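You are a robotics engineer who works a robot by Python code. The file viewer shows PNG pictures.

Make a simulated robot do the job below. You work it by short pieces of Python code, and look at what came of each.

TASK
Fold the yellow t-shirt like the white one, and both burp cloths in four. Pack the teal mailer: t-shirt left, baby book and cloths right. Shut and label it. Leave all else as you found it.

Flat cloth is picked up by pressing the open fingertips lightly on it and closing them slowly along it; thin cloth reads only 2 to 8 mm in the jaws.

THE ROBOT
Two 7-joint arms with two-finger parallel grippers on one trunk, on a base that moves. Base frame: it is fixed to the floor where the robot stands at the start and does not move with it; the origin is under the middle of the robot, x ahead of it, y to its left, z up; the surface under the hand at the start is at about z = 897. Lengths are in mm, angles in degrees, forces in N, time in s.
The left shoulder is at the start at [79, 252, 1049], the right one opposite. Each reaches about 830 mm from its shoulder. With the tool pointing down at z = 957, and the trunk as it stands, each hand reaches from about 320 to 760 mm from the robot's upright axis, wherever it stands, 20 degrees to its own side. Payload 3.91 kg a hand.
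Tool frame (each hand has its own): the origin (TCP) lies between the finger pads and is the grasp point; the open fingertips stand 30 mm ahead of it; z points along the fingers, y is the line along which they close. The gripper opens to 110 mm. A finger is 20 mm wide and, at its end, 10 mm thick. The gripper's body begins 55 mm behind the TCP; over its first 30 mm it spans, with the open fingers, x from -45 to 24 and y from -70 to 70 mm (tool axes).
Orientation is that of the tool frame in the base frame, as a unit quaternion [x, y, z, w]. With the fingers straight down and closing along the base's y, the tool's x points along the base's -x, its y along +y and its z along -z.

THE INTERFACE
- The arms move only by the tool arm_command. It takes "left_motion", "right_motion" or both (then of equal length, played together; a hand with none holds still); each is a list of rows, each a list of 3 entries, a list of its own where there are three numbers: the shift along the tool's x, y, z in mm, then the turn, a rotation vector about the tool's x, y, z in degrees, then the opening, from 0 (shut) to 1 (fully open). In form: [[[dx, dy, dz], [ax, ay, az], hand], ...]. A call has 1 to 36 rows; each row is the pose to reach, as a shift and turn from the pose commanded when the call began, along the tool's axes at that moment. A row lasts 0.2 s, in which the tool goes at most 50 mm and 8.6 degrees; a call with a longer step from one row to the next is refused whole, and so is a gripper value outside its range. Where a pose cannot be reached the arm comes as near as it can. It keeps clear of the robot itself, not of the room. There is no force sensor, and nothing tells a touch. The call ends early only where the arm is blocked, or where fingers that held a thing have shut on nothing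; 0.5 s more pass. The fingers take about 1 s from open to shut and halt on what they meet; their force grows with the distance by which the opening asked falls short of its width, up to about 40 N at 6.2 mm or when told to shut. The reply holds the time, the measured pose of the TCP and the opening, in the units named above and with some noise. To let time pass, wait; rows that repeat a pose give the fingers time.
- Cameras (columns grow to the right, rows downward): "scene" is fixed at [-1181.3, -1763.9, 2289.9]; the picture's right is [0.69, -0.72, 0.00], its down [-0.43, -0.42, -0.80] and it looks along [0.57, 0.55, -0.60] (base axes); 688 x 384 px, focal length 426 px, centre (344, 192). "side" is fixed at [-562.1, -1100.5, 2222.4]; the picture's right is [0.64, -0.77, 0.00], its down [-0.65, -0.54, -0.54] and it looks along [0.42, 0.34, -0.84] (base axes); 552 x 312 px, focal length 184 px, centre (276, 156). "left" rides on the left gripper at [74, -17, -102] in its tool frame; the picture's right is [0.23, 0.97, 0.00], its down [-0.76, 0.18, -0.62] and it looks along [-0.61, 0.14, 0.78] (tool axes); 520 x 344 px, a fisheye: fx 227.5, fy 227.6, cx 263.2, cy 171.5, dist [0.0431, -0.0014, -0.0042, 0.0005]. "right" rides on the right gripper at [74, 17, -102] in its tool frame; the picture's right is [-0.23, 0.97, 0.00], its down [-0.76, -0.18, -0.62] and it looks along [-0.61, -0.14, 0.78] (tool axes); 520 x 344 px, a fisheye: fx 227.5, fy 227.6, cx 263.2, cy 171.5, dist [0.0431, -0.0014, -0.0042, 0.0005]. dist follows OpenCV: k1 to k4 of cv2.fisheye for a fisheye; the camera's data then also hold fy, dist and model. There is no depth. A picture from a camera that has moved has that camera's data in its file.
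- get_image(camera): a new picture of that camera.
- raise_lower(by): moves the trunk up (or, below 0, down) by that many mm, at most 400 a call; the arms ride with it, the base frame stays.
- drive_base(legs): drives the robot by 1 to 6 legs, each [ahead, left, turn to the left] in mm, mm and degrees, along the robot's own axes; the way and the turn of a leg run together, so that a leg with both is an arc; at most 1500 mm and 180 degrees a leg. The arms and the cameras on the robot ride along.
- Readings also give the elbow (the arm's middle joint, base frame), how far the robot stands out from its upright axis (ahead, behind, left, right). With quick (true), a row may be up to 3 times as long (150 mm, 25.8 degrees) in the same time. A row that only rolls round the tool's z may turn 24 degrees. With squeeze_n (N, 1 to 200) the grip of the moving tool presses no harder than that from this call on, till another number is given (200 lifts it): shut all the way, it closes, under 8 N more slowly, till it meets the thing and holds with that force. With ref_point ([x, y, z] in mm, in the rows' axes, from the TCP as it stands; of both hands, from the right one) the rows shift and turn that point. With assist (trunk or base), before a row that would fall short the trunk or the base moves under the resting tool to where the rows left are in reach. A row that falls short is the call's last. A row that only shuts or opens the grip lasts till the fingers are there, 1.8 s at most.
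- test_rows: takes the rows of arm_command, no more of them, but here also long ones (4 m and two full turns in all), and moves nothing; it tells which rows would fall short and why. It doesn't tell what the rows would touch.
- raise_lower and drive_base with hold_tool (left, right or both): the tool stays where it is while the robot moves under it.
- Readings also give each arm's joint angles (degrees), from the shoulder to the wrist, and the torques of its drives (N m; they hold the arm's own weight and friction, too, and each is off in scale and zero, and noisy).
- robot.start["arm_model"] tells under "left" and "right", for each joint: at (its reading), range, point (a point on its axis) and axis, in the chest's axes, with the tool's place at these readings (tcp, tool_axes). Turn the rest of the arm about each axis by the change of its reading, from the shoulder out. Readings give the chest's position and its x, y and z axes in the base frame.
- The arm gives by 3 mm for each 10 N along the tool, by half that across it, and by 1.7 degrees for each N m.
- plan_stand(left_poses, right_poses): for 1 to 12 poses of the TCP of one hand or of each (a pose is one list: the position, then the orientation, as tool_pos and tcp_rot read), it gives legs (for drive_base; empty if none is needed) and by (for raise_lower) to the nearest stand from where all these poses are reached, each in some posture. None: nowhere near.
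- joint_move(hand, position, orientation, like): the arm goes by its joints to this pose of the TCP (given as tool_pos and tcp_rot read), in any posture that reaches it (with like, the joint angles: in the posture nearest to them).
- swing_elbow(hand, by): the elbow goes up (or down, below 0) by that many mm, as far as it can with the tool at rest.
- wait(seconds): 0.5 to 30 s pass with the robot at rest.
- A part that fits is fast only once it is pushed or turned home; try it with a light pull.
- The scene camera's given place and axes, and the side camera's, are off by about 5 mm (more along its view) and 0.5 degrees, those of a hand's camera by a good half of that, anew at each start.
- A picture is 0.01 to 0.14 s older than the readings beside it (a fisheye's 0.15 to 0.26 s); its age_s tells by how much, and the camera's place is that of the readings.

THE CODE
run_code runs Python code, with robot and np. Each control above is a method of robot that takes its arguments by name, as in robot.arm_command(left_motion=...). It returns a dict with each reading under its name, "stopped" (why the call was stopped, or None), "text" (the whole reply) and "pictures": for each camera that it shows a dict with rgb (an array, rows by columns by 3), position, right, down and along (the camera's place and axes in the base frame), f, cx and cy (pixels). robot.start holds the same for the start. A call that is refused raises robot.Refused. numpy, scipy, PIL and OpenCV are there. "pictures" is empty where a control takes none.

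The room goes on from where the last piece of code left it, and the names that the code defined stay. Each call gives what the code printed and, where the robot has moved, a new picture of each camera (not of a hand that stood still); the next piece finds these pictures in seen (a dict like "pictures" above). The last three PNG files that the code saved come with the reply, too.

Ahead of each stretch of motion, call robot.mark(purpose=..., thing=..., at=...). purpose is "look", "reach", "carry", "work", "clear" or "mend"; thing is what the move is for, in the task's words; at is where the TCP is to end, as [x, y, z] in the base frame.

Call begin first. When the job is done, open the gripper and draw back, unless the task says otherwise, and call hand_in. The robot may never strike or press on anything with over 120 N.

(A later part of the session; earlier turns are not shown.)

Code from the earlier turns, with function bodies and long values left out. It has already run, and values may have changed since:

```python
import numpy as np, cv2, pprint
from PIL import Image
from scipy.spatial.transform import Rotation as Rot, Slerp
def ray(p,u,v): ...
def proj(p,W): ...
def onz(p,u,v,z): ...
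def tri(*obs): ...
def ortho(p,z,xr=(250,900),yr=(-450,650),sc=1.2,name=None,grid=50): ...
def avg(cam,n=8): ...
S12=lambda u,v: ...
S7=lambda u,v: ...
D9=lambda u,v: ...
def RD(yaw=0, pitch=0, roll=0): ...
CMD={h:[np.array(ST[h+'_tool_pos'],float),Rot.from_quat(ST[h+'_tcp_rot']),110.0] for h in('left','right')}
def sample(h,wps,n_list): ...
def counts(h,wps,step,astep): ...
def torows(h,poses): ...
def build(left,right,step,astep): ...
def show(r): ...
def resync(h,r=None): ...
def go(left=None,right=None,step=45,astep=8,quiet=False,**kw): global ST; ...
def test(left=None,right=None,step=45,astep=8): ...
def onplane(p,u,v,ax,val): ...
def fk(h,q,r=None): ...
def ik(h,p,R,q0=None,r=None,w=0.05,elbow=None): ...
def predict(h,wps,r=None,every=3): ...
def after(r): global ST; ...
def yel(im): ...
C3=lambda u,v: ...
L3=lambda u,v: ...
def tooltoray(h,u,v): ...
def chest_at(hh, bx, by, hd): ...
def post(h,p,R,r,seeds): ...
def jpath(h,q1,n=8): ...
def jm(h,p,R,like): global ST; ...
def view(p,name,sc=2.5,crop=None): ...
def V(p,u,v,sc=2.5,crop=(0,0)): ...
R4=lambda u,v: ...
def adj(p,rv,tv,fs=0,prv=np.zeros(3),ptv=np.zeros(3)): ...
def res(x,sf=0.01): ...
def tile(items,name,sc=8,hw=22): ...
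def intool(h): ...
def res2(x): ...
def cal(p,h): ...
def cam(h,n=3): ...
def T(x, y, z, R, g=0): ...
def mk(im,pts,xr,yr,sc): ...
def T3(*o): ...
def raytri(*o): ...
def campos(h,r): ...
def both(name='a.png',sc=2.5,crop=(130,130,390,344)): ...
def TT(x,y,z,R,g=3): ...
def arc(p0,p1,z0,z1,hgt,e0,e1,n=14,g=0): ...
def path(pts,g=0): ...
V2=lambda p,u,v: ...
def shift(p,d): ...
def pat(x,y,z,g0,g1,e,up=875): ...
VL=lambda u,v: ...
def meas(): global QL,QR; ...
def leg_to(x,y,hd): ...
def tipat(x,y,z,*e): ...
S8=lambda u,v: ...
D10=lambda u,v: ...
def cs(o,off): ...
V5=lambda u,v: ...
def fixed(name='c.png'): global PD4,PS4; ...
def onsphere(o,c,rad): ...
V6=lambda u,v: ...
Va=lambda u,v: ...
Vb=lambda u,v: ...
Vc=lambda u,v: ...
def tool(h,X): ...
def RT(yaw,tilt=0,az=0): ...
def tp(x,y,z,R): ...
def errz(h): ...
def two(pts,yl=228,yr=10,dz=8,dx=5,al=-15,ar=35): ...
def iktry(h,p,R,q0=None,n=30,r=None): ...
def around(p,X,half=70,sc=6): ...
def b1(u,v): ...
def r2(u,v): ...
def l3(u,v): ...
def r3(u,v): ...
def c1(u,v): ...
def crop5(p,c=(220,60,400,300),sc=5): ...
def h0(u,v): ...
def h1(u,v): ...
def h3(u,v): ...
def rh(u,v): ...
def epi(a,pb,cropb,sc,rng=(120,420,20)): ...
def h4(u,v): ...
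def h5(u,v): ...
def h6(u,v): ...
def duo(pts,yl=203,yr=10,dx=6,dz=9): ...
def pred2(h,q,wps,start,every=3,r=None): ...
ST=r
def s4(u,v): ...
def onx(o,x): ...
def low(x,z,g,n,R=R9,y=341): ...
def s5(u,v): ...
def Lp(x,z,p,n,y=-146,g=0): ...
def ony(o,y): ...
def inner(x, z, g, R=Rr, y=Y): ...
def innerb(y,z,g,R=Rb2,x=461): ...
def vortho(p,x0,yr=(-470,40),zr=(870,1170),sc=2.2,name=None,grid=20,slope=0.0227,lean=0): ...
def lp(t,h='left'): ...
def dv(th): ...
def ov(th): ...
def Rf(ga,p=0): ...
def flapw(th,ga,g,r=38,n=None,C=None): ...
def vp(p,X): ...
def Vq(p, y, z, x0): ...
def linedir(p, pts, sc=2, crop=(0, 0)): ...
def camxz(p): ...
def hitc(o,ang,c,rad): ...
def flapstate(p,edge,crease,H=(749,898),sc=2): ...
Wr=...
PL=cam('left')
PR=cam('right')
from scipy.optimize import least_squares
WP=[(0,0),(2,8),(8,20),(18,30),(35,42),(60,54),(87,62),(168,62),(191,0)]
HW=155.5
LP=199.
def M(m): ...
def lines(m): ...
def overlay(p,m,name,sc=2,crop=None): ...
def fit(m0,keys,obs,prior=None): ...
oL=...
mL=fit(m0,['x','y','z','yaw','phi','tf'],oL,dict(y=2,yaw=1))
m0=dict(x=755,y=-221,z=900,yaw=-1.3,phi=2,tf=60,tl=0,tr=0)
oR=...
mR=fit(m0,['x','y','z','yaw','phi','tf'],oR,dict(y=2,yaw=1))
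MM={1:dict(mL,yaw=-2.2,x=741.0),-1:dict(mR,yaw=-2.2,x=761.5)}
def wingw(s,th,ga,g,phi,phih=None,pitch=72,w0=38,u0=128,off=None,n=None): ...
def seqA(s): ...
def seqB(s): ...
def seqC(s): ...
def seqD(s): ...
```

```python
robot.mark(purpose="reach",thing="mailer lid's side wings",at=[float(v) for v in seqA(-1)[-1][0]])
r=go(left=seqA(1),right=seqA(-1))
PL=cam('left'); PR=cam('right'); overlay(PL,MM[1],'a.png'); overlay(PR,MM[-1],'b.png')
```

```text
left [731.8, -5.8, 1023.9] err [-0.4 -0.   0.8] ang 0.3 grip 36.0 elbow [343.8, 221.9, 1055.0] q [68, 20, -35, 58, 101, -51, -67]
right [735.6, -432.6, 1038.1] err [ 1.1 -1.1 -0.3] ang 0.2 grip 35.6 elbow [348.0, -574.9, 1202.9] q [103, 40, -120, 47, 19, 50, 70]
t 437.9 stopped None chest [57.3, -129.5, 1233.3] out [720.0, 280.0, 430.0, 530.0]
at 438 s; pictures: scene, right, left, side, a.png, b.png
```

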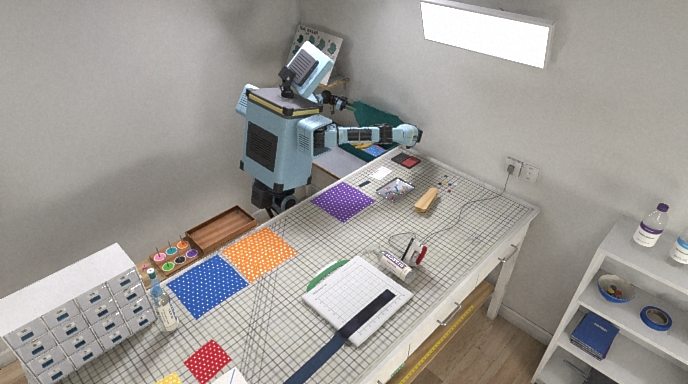

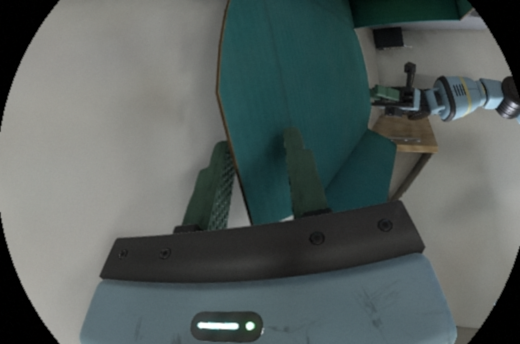

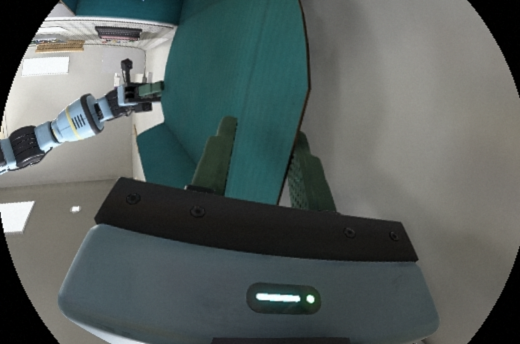

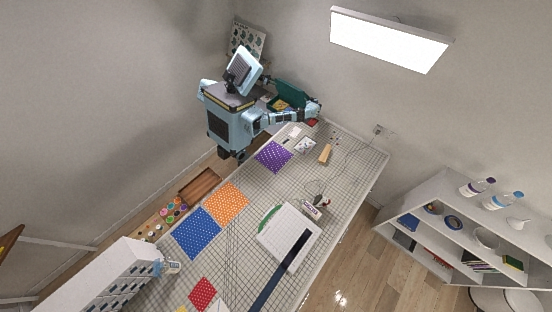

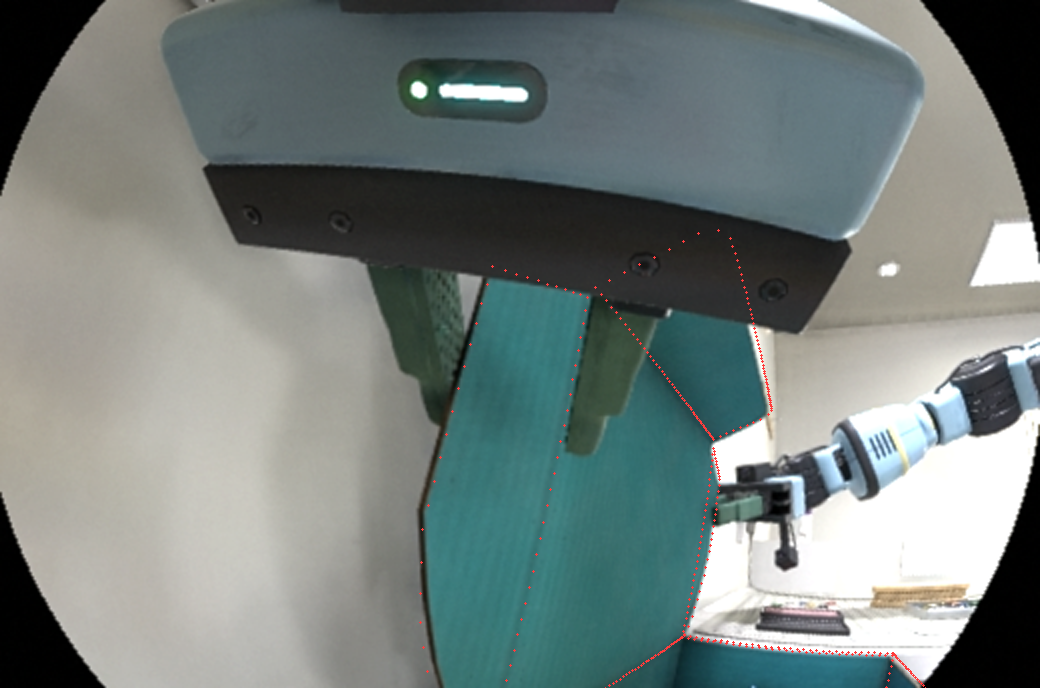

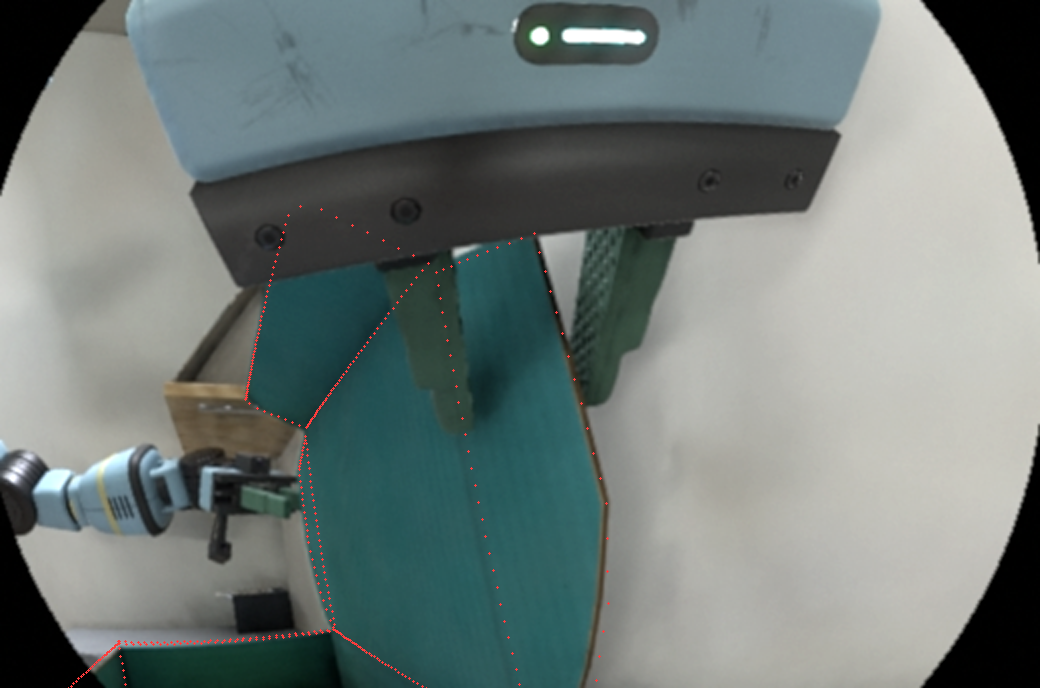

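```python
robot.mark(purpose="work",thing="mailer lid's side wings",at=[float(v) for v in seqC(-1)[-1][0]])
r=go(left=seqB(1),right=seqB(-1))
PL=cam('left'); PR=cam('right')
st=dict(phi=7,tl=81,tr=81)
overlay(PL,dict(MM[1],**st),'a.png'); overlay(PR,dict(MM[-1],**st),'b.png')
```

```text
STOPPED: stopped in row 5 (right hand): the held thing left the tool; the commanded pose is now the measured one
t: 440.3
left_tool_pos: [707.9, -0.9, 1021.3]
left_tcp_rot: [0.374, 0.7, -0.257, 0.551]
left_grip_width: 8.5
left_joint angles: [63.9, 29.8, -45.2, 74.9, 97.8, -34.1, -51.9]
left_joint torques: [18.14, 2.06, 6.2, 5.28, 0.47, 0.79, -0.03]
left_elbow: [316.0, 270.0, 1047.1]
right_tool_pos: [713.1, -433.2, 1035.5]
right_tcp_rot: [-0.35, 0.714, 0.234, 0.559]
right_grip_width: 8.8
right_joint angles: [103.9, 49.6, -116.1, 67.1, 21.1, 32.8, 64.2]
right_joint torques: [17.94, 1.55, 7.86, -2.4, 0.78, 0.19, 0.07]
right_elbow: [313.0, -617.1, 1210.0]
left joints allow a turn about the tool's z of: [120.0, -260.0]
right joints allow a turn about the tool's z of: [120.0, -280.0]
trunk travel left (down, up): [-481.0, 33.0]
robot x, y, heading: [48.6, -128.1, 0.0]
stands out: [690.0, 280.0, 480.0, 560.0]
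chest position: [57.8, -129.7, 1233.0]
chest axes: [[0.9661, 0.0006, -0.2581], [-0.0007, 1.0, -0.0001], [0.2581, 0.0003, 0.9661]]
stopped in row 5 (right hand): the held thing left the tool; the commanded pose is now the measured one
left [707.9, -0.9, 1021.3] err [41.6 49.1  6.5] ang 54.9 grip 8.5 elbow [316.0, 270.0, 1047.1] q [64, 30, -45, 75, 98, -34, -52]
right [713.1, -433.2, 1035.5] err [ 38.8 -50.8   5.1] ang 55.1 grip 8.8 elbow [313.0, -617.1, 1210.0] q [104, 50, -116, 67, 21, 33, 64]
t 440.3 stopped stopped in row 5 (right hand): the held thing left the tool; the commanded pose is now the measured one chest [57.8, -129.7, 1233.0] out [690.0, 280.0, 480.0, 560.0]
at 441 s; pictures: scene, right, left, side, a.png, b.png
```

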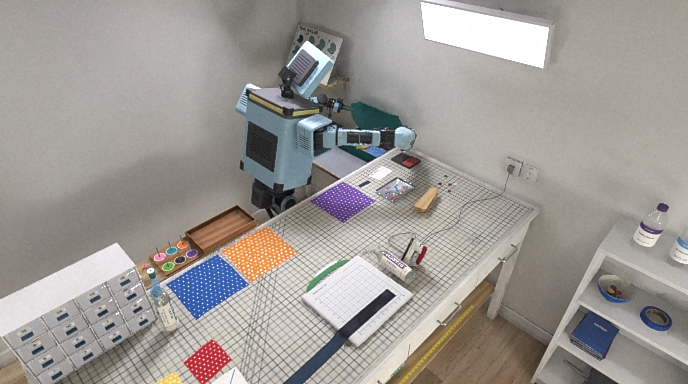

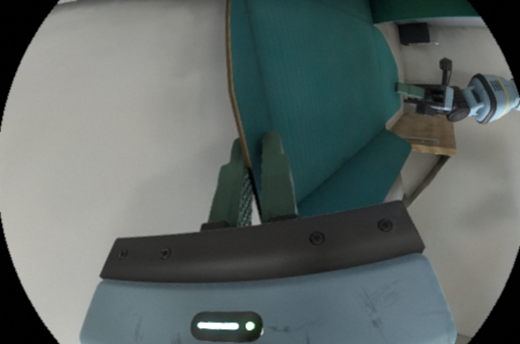

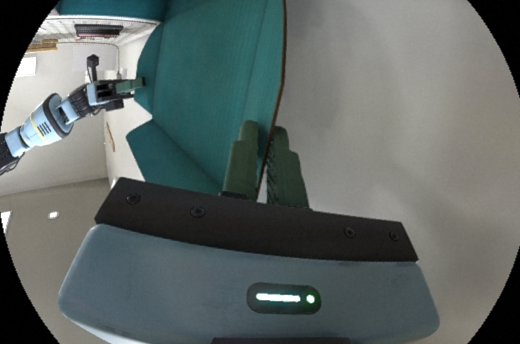

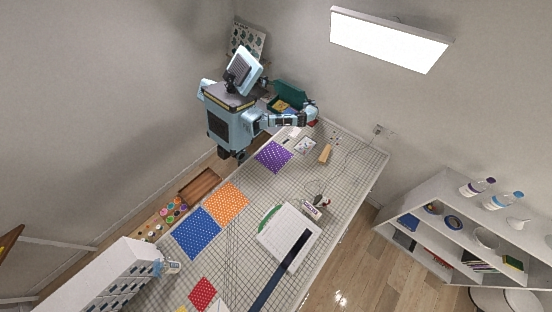

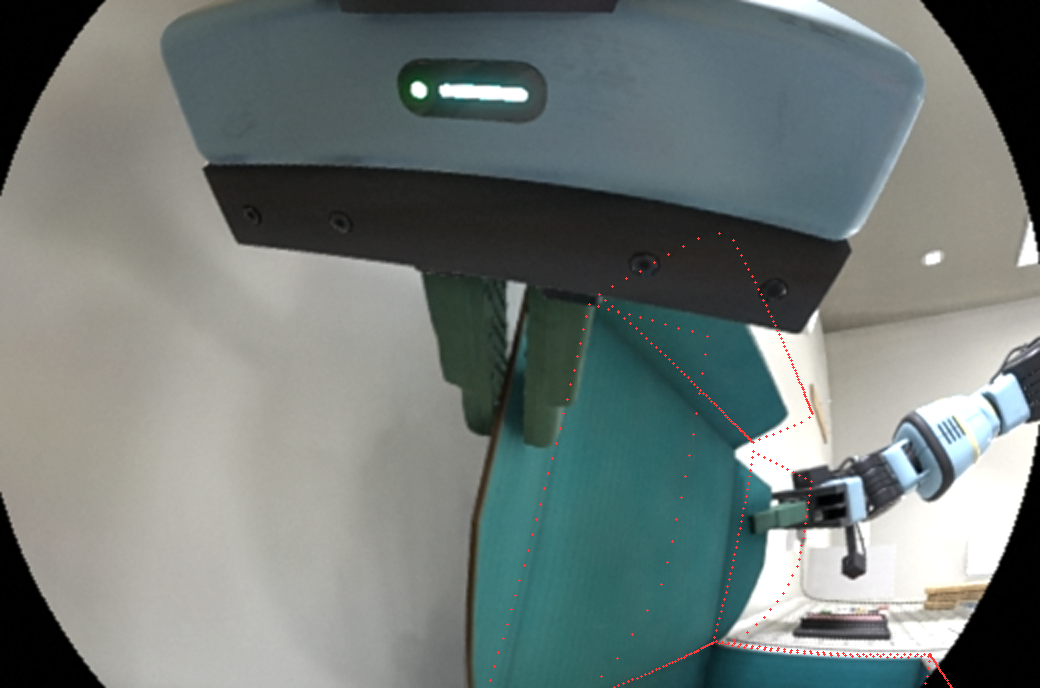

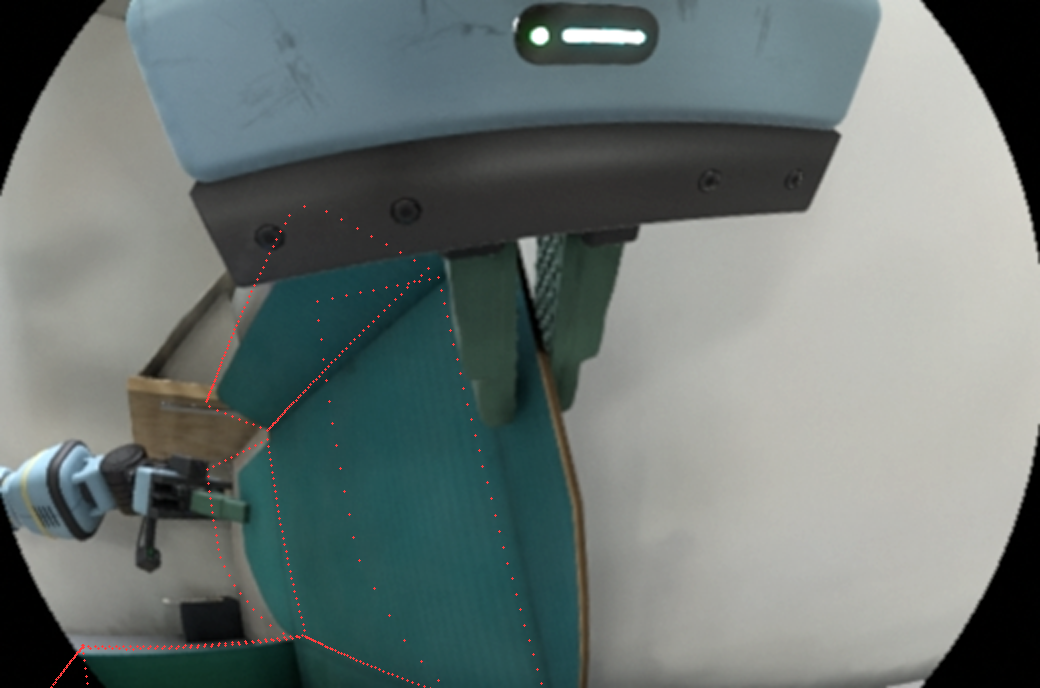

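```python
for h in CMD: CMD[h][2]=9
def seqB2(s): return [wingw(s,41,54,9,5),wingw(s,61,74,9,6),wingw(s,80,93,9,7)]
r=go(left=seqB2(1),right=seqB2(-1))
PL=cam('left'); PR=cam('right')
st=dict(phi=7,tl=80,tr=80)
overlay(PL,dict(MM[1],**st),'a.png'); overlay(PR,dict(MM[-1],**st),'b.png')
```

```text
left [665.6, -50.4, 1018.4] err [-1.  -0.9  3.6] ang 0.7 grip 9.7 elbow [219.1, 62.0, 931.0] q [36, -8, -22, 96, -34, -46, 30]
right [673.2, -385.1, 1031.2] err [-1.4 -2.1  0.8] ang 0.2 grip 7.8 elbow [251.9, -557.1, 1002.8] q [48, 35, -40, 104, -15, -54, 62]
t 443.0 stopped None chest [57.2, -130.0, 1233.1] out [660.0, 280.0, 320.0, 510.0]
at 443 s; pictures: scene, right, left, side, a.png, b.png
```

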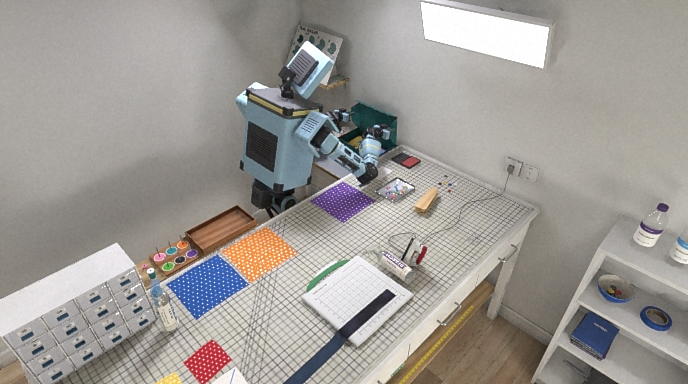

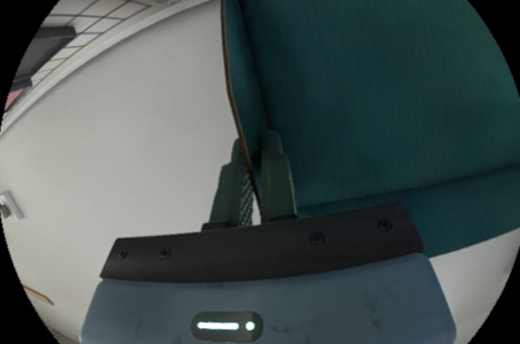

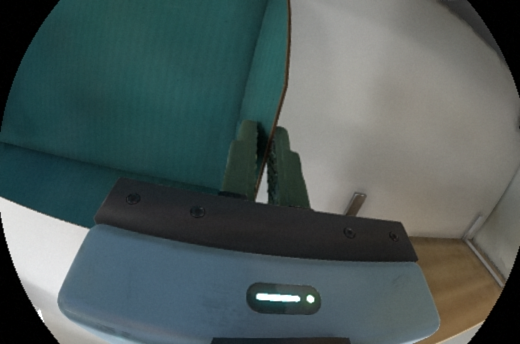

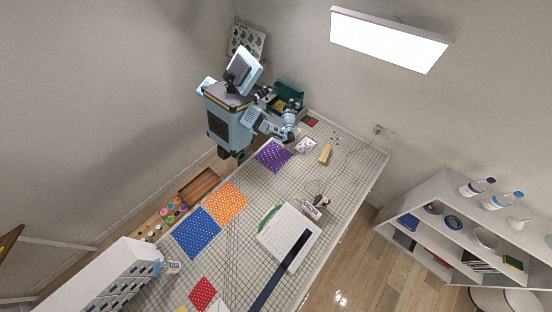

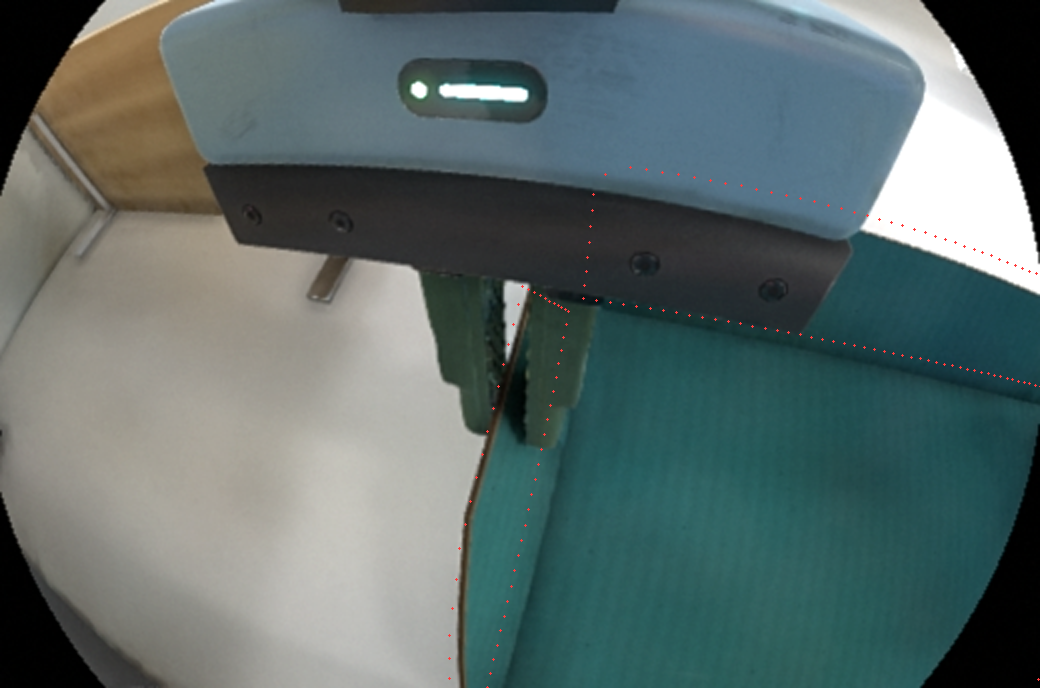

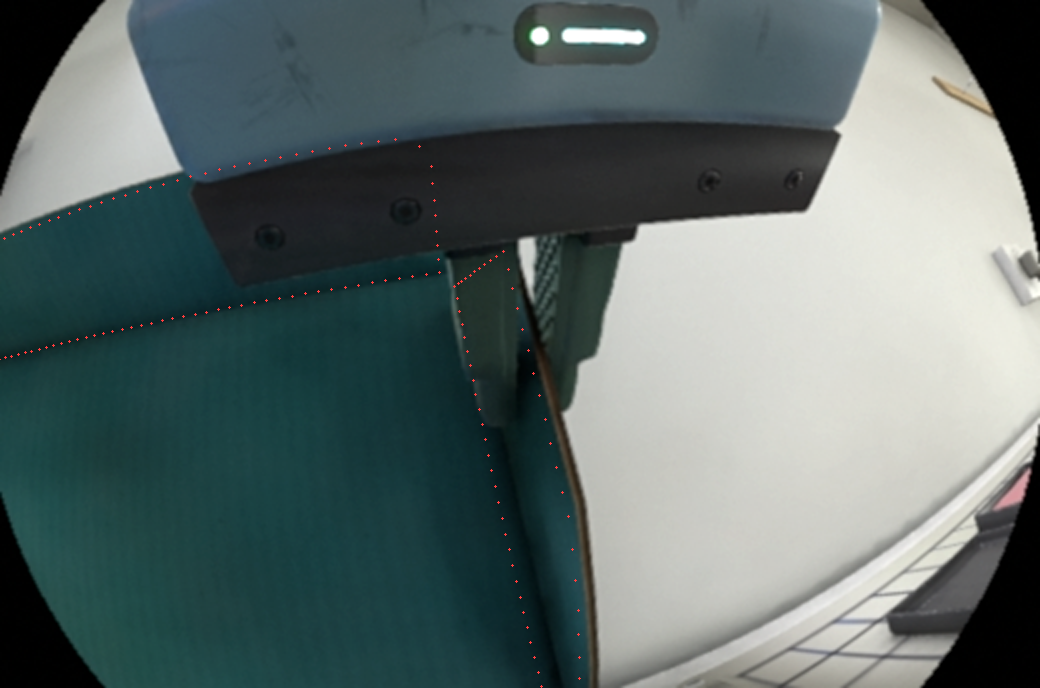

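```python
for s in MM: MM[s]['y']-=4
test(left=seqC(1),right=seqC(-1))
r=go(left=seqC(1),right=seqC(-1))
PL=cam('left'); PR=cam('right')
st=dict(phi=13,tl=100,tr=100)
overlay(PL,dict(MM[1],**st),'a.png'); overlay(PR,dict(MM[-1],**st),'b.png')
```

```text
9 rows: every row is in reach
left [644.4, -54.1, 1016.6] err [-0.6  0.4  1. ] ang 0.3 grip 48.4 elbow [307.0, 266.1, 1034.0] q [61, 29, -45, 91, 71, -45, -21]
right [652.2, -385.4, 1032.4] err [-1.  -1.1  1.2] ang 0.2 grip 51.0 elbow [312.1, -609.8, 1295.0] q [127, 46, -146, 88, 42, 24, 55]
t 446.3 stopped None chest [57.2, -130.0, 1233.2] out [650.0, 280.0, 480.0, 560.0]
at 446 s; pictures: scene, right, left, side, a.png, b.png
```

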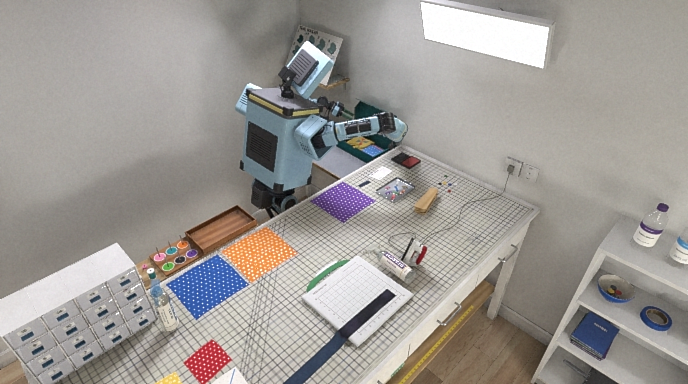

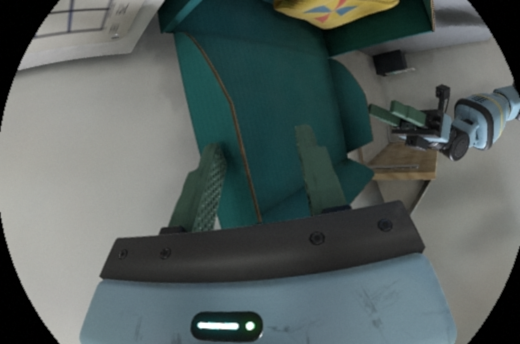

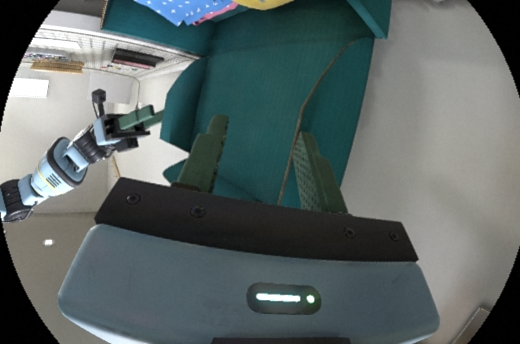

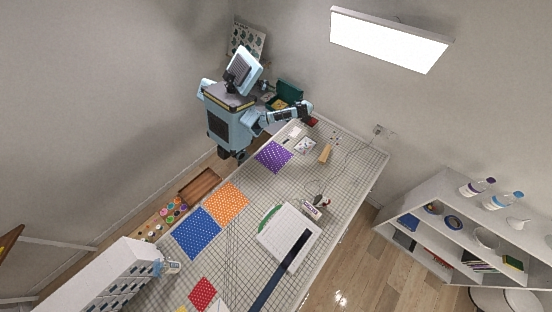

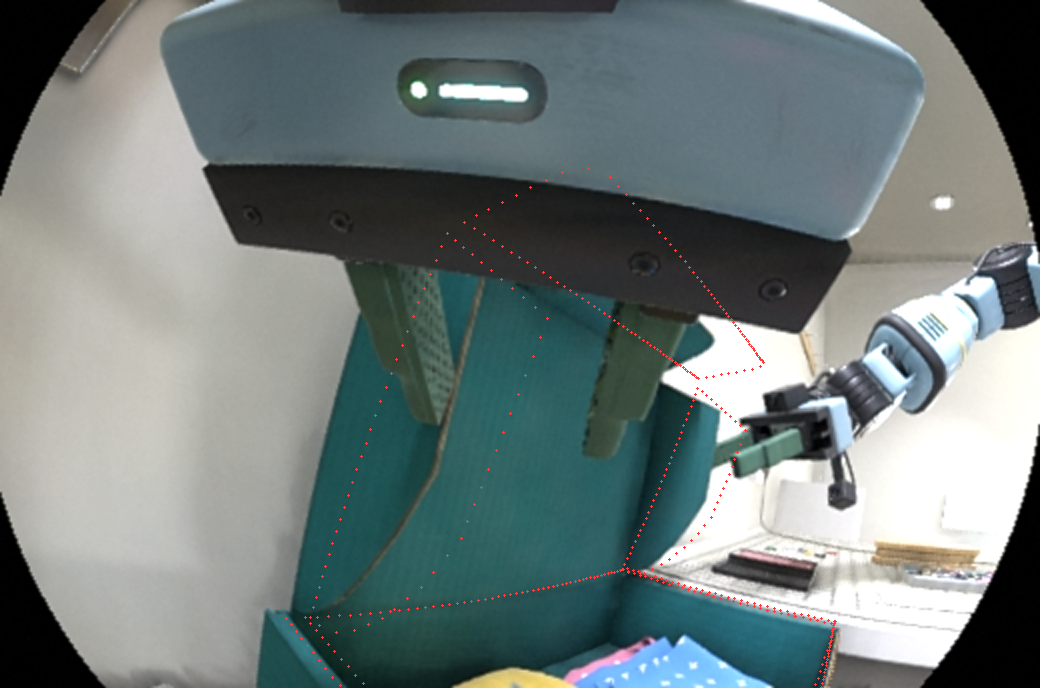

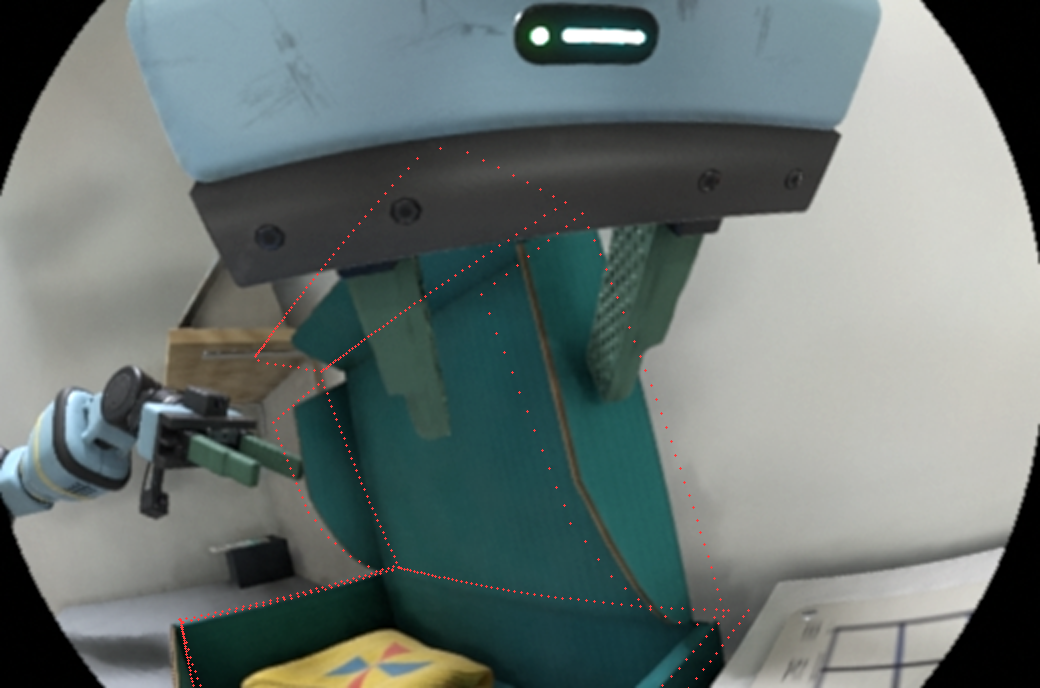

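```python
oL=[(V(PL,436,475,2),('W',1,87,62)),(V(PL,718,410,2),('W',-1,168,62)),(V(PL,703,505,2),('W',-1,87,62)),(V(PL,665,372,2),('F',-150,0)),(V(PL,712,340,2),('F',-146,62)),(V(PL,265,612,2),('B',0,168,0)),(V(PL,293,611,2),('W',1,0,0,2)),(V(PL,625,568,2),('B',0,-158,0)),(V(PL,836,623,2),('B',-202,-160,0))]
a=fit(dict(MM[1],phi=3,tl=95,tr=95),['x','y','z','yaw','phi','tf','tl','tr'],oL,dict(z=2,tr=5,tf=5))
oR=[(V(PR,578,480,2),('W',-1,87,62)),(V(PR,295,408,2),('W',1,168,62)),(V(PR,345,372,2),('F',150,0)),(V(PR,293,345,2),('F',146,62)),(V(PR,719,625,2),('B',0,-168,0)),(V(PR,692,620,2),('W',-1,0,0,2)),(V(PR,397,567,2),('B',0,158,0)),(V(PR,174,624,2),('B',-203,160,0))]
b=fit(dict(MM[-1],phi=3,tl=95,tr=95),['x','y','z','yaw','phi','tf','tl','tr'],oR,dict(z=2,tl=5,tf=5))
overlay(PL,a,'a.png'); overlay(PR,b,'b.png')
def outer_tip(s):
    h='left' if s>0 else 'right'; R=Rot.from_quat(ST[h+'_tcp_rot']); return np.array(ST[h+'_tool_pos'])+R.apply([0,s*ST[h+'_grip_width']/2,30])
def inlid(m,X):
    d=Rot.from_euler('z',-m['yaw'],degrees=True).apply(X-np.array([m['x'],m['y'],m['z']])); ph=np.radians(m['phi'])
    return np.round([d@[-np.sin(ph),0,np.cos(ph)],d@[-np.cos(ph),0,-np.sin(ph)],d[1]],1)
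print(inlid(a,outer_tip(1)),inlid(b,outer_tip(-1)))
```

```text
{'x': 742.8, 'y': -213.5, 'z': 886.7, 'yaw': -4.3, 'phi': 1.0, 'tf': 60.3, 'tl': 114.3, 'tr': 90.5} res [-0.1, -2.2, -0.1, 1.0, 0.4, 3.8, 2.0, 1.2, -1.8, 0.5, -2.1, 1.2, 1.3, 0.2, 0.7, -1.4, -0.3, -2.4, 0.1, -0.9, -0.8]
{'x': 755.0, 'y': -215.2, 'z': 900.6, 'yaw': -3.4, 'phi': 1.9, 'tf': 65.2, 'tl': 95.5, 'tr': 84.8} res [-0.2, -1.5, 0.4, 0.6, -2.3, 1.6, 0.4, 0.0, 1.4, 1.1, -2.0, -0.7, 3.9, -0.6, -1.1, 2.4, -0.7, 0.1, -0.3]
[117.9  72.4 145.3] [ 120.4   52.2 -168.5]
at 446 s; pictures: a.png, b.png
```

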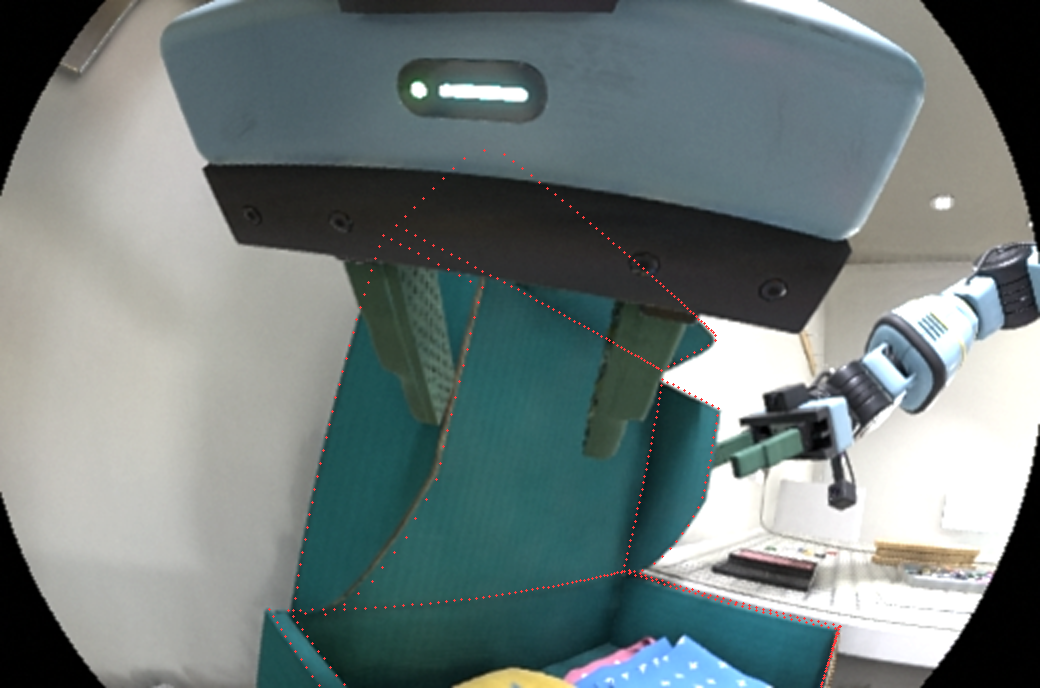

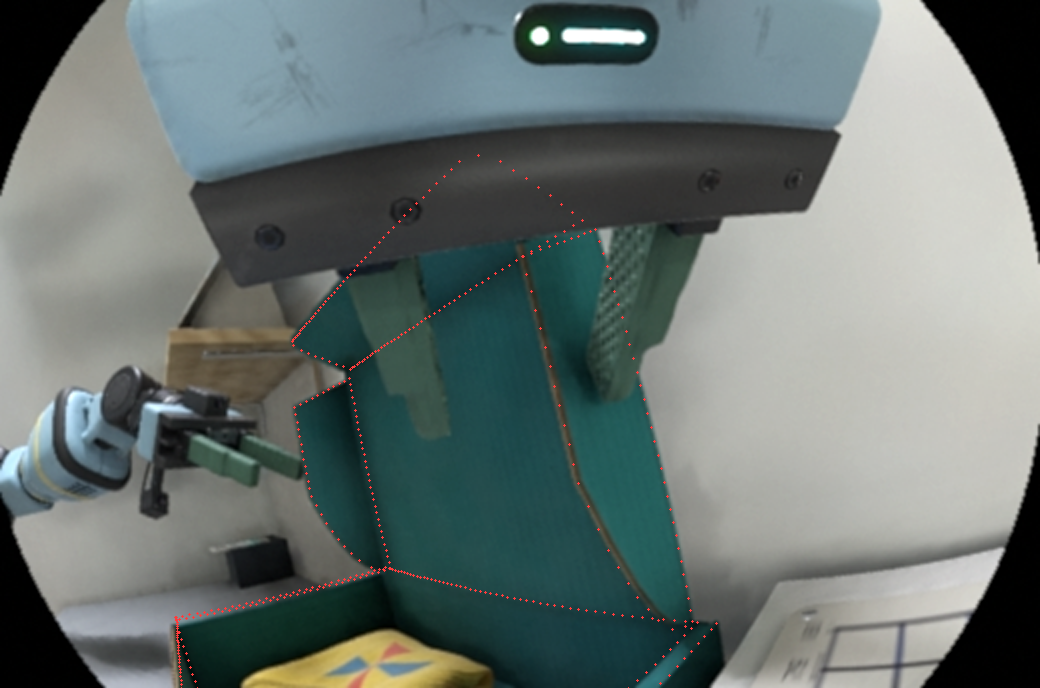

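```python
MM={1:dict(a,x=742,y=-215,yaw=-3.5,phi=2),-1:dict(b,x=757,y=-218,yaw=-3.3,phi=2)}
def cw(s,n_,in_,psi,g,phi=None,p=78,u0=150,n=None,m=None):
    # rear fingertip's inner edge at lid coordinates (u0, n_, in_), hand at psi/p relative to the lid
    m=m or MM[s]; phi=m['phi'] if phi is None else phi
    Rl=Rot.from_euler('z',m['yaw'],degrees=True)*Rot.from_euler('y',-phi,degrees=True)
    R=Rl*RD(-s*psi,p,0)
    P=np.array([m['x'],m['y'],m['z']])+Rl.apply([-n_,s*(HW-in_),u0])
    tip=P-s*g/2*R.apply([0,1,0])
    return (*tp(*tip,R),g,n)
def seqE(s): return [cw(s,48,-42,54,46,p=70,u0=130,n=3),cw(s,12,-84,54,40,p=76,u0=143,n=2),cw(s,-12,-88,54,40,n=2)]
def seqF(s): return [cw(s,-16,-60,57,40,n=2),cw(s,-16,-30,63,52,n=3)]
def seqG(s): return [cw(s,-14,14,66,55,n=4),cw(s,-8,14,67,46,n=2)]
def seqH(s): return [cw(s,-5,14,80,46,20,71,152,4),cw(s,-2.5,14,94,46,40,63,155,4),cw(s,-3.7,14,108,46,60,56,158,4)]
for s,h in((1,'left'),(-1,'right')):
    print(h); predict(h,seqE(s)+seqF(s)+seqG(s)+seqH(s),every=3)
test(left=seqE(1)+seqF(1)+seqG(1)+seqH(1),right=seqE(-1)+seqF(-1)+seqG(-1)+seqH(-1))
def bodypts(w):
    P,R=w[0],w[1]; c=[P+R.apply([x,y,z]) for x in(-45,24) for y in(-72,72) for z in(-55,-95)]+[P+R.apply([74+dx,dy,-102+dz]) for dx in(-18,18) for dy in(-35,35) for dz in(-18,18)]
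    return np.array(c)
for s in(1,-1):
    for w in seqE(s)+seqF(s)+seqG(s)+seqH(s):
        B_=bodypts(w); print(s,'maxx %.0f minz %.0f'%(B_[:,0].max(),B_[:,2].min()),B_[B_[:,2].argmin()].round())
```

```text
left
0 [ 652.  -37. 1018.] err 0.0 0.0 [60, 30, -43, 89, 76, -43, -28] elbow [ 302.  272. 1032.] wrist [ 556.  108. 1094.]
3 [ 687.   18. 1030.] err 0.0 0.0 [58, 29, -34, 78, 94, -45, -52] elbow [ 300.  270. 1029.] wrist [ 587.  171. 1081.]
6 [ 731.   42. 1042.] err 0.0 0.0 [63, 24, -28, 63, 103, -50, -67] elbow [ 326.  243. 1042.] wrist [ 630.  198. 1078.]
9 [ 732.    5. 1042.] err 0.0 0.0 [66, 20, -30, 58, 104, -54, -71] elbow [ 342.  220. 1050.] wrist [ 645.  170. 1078.]
12 [ 727.  -25. 1042.] err 0.0 0.0 [68, 16, -31, 54, 104, -57, -73] elbow [ 351.  202. 1055.] wrist [ 654.  147. 1079.]
15 [ 723.  -56. 1042.] err 0.0 0.0 [69, 14, -32, 53, 104, -57, -74] elbow [ 356.  185. 1057.] wrist [ 657.  118. 1079.]
18 [ 710.  -52. 1039.] err 0.0 0.0 [68, 15, -32, 55, 105, -60, -78] elbow [ 353.  192. 1054.] wrist [ 653.  125. 1078.]
21 [ 676.  -45. 1031.] err 0.0 0.0 [65, 18, -32, 62, 104, -65, -90] elbow [ 339.  211. 1042.] wrist [ 636.  134. 1078.]
24 [ 641.  -40. 1011.] err 0.0 0.0 [61, 23, -34, 73, 99, -64, -101] elbow [ 319.  236. 1028.] wrist [ 606.  134. 1078.]
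27 [613. -36. 984.] err 0.0 0.0 [56, 28, -37, 84, 90, -60, -109] elbow [ 294.  261. 1016.] wrist [ 567.  127. 1070.]
29 [596. -33. 965.] err 0.0 0.0 [53, 31, -39, 91, 83, -55, -114] elbow [ 276.  275. 1008.] wrist [ 538.  120. 1060.]
right
0 [ 655. -396. 1033.] err 0.0 0.0 [125, 48, -144, 87, 43, 25, 52] elbow [ 307. -618. 1285.] wrist [ 546. -532. 1110.]
3 [ 675. -443. 1044.] err 0.0 0.0 [119, 51, -140, 77, 44, 36, 50] elbow [ 301. -627. 1262.] wrist [ 558. -583. 1095.]
6 [ 715. -472. 1056.] err 0.0 0.0 [113, 45, -138, 59, 45, 48, 55] elbow [ 326. -604. 1241.] wrist [ 596. -615. 1092.]
9 [ 721. -436. 1056.] err 0.0 0.0 [112, 41, -138, 56, 44, 51, 57] elbow [ 343. -584. 1238.] wrist [ 615. -589. 1092.]
12 [ 720. -405. 1056.] err 0.0 0.0 [111, 38, -138, 55, 43, 54, 58] elbow [ 354. -568. 1237.] wrist [ 627. -567. 1093.]
15 [ 720. -373. 1056.] err 0.0 0.0 [111, 35, -137, 56, 43, 53, 57] elbow [ 361. -557. 1238.] wrist [ 633. -538. 1093.]
18 [ 706. -376. 1053.] err 0.0 0.0 [112, 36, -138, 57, 40, 55, 53] elbow [ 358. -562. 1239.] wrist [ 628. -545. 1092.]
21 [ 671. -379. 1045.] err 0.0 0.0 [114, 40, -138, 63, 33, 57, 39] elbow [ 345. -580. 1248.] wrist [ 611. -552. 1092.]
24 [ 636. -380. 1025.] err 0.0 0.0 [117, 45, -139, 74, 26, 49, 23] elbow [ 326. -602. 1259.] wrist [ 580. -549. 1092.]
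27 [ 608. -381.  998.] err 0.0 0.0 [119, 50, -139, 85, 18, 36, 7] elbow [ 305. -624. 1261.] wrist [ 543. -537. 1085.]
29 [ 591. -381.  979.] err 0.0 0.0 [118, 54, -137, 93, 13, 25, -5] elbow [ 290. -638. 1254.] wrist [ 515. -527. 1074.]
30 rows: every row is in reach
1 maxx 706 minz 963 [580.  71. 963.]
1 maxx 743 minz 963 [624. 107. 963.]
1 maxx 766 minz 967 [649. 108. 967.]
1 maxx 773 minz 967 [656.  86. 967.]
1 maxx 775 minz 967 [658.  65. 967.]
1 maxx 773 minz 967 [657.  26. 967.]
1 maxx 773 minz 967 [657.  30. 967.]
1 maxx 738 minz 957 [652.  58. 957.]
1 maxx 698 minz 953 [645.  80. 953.]
1 maxx 663 minz 927 [567.  47. 927.]
-1 maxx 688 minz 977 [ 562. -483.  977.]
-1 maxx 719 minz 977 [ 602. -524.  977.]
-1 maxx 741 minz 980 [ 627. -528.  980.]
-1 maxx 751 minz 981 [ 636. -507.  981.]
-1 maxx 757 minz 981 [ 641. -486.  981.]
-1 maxx 761 minz 981 [ 645. -447.  981.]
-1 maxx 761 minz 981 [ 644. -451.  981.]
-1 maxx 725 minz 971 [ 635. -479.  971.]
-1 maxx 679 minz 967 [ 626. -499.  967.]
-1 maxx 645 minz 941 [ 552. -457.  941.]
at 446 s; pictures: scene, side
```

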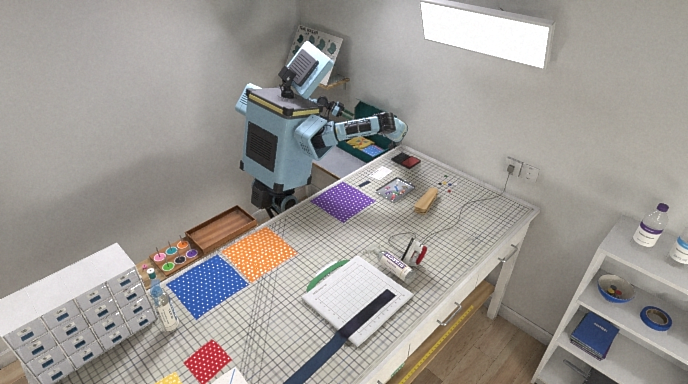

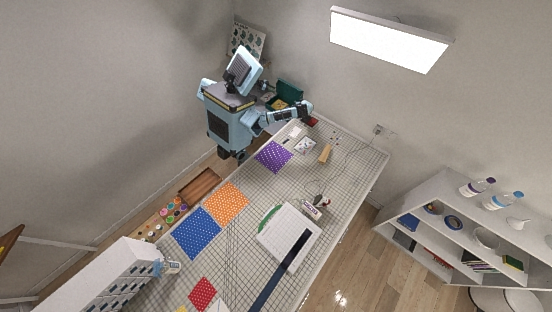

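```python
robot.mark(purpose="reach",thing="mailer lid's corners",at=[float(v) for v in seqG(-1)[-1][0]])
r=go(left=seqE(1),right=seqE(-1))
PL=cam('left'); PR=cam('right')
st=dict(tl=48,tr=40)
overlay(PL,dict(MM[1],**st),'a.png'); overlay(PR,dict(MM[-1],**st),'b.png')
```

```text
left [730.5, 41.5, 1042.3] err [-0.3 -0.1  0.2] ang 0.3 grip 40.5 elbow [327.0, 246.1, 1042.8] q [64, 24, -29, 63, 104, -50, -68]
right [714.7, -471.3, 1056.0] err [-0.8  0.2  0. ] ang 0.1 grip 39.9 elbow [315.0, -615.9, 1220.9] q [108, 49, -125, 60, 32, 44, 61]
t 448.1 stopped None chest [58.0, -129.7, 1232.4] out [730.0, 280.0, 450.0, 560.0]
at 448 s; pictures: scene, right, left, side, a.png, b.png
```

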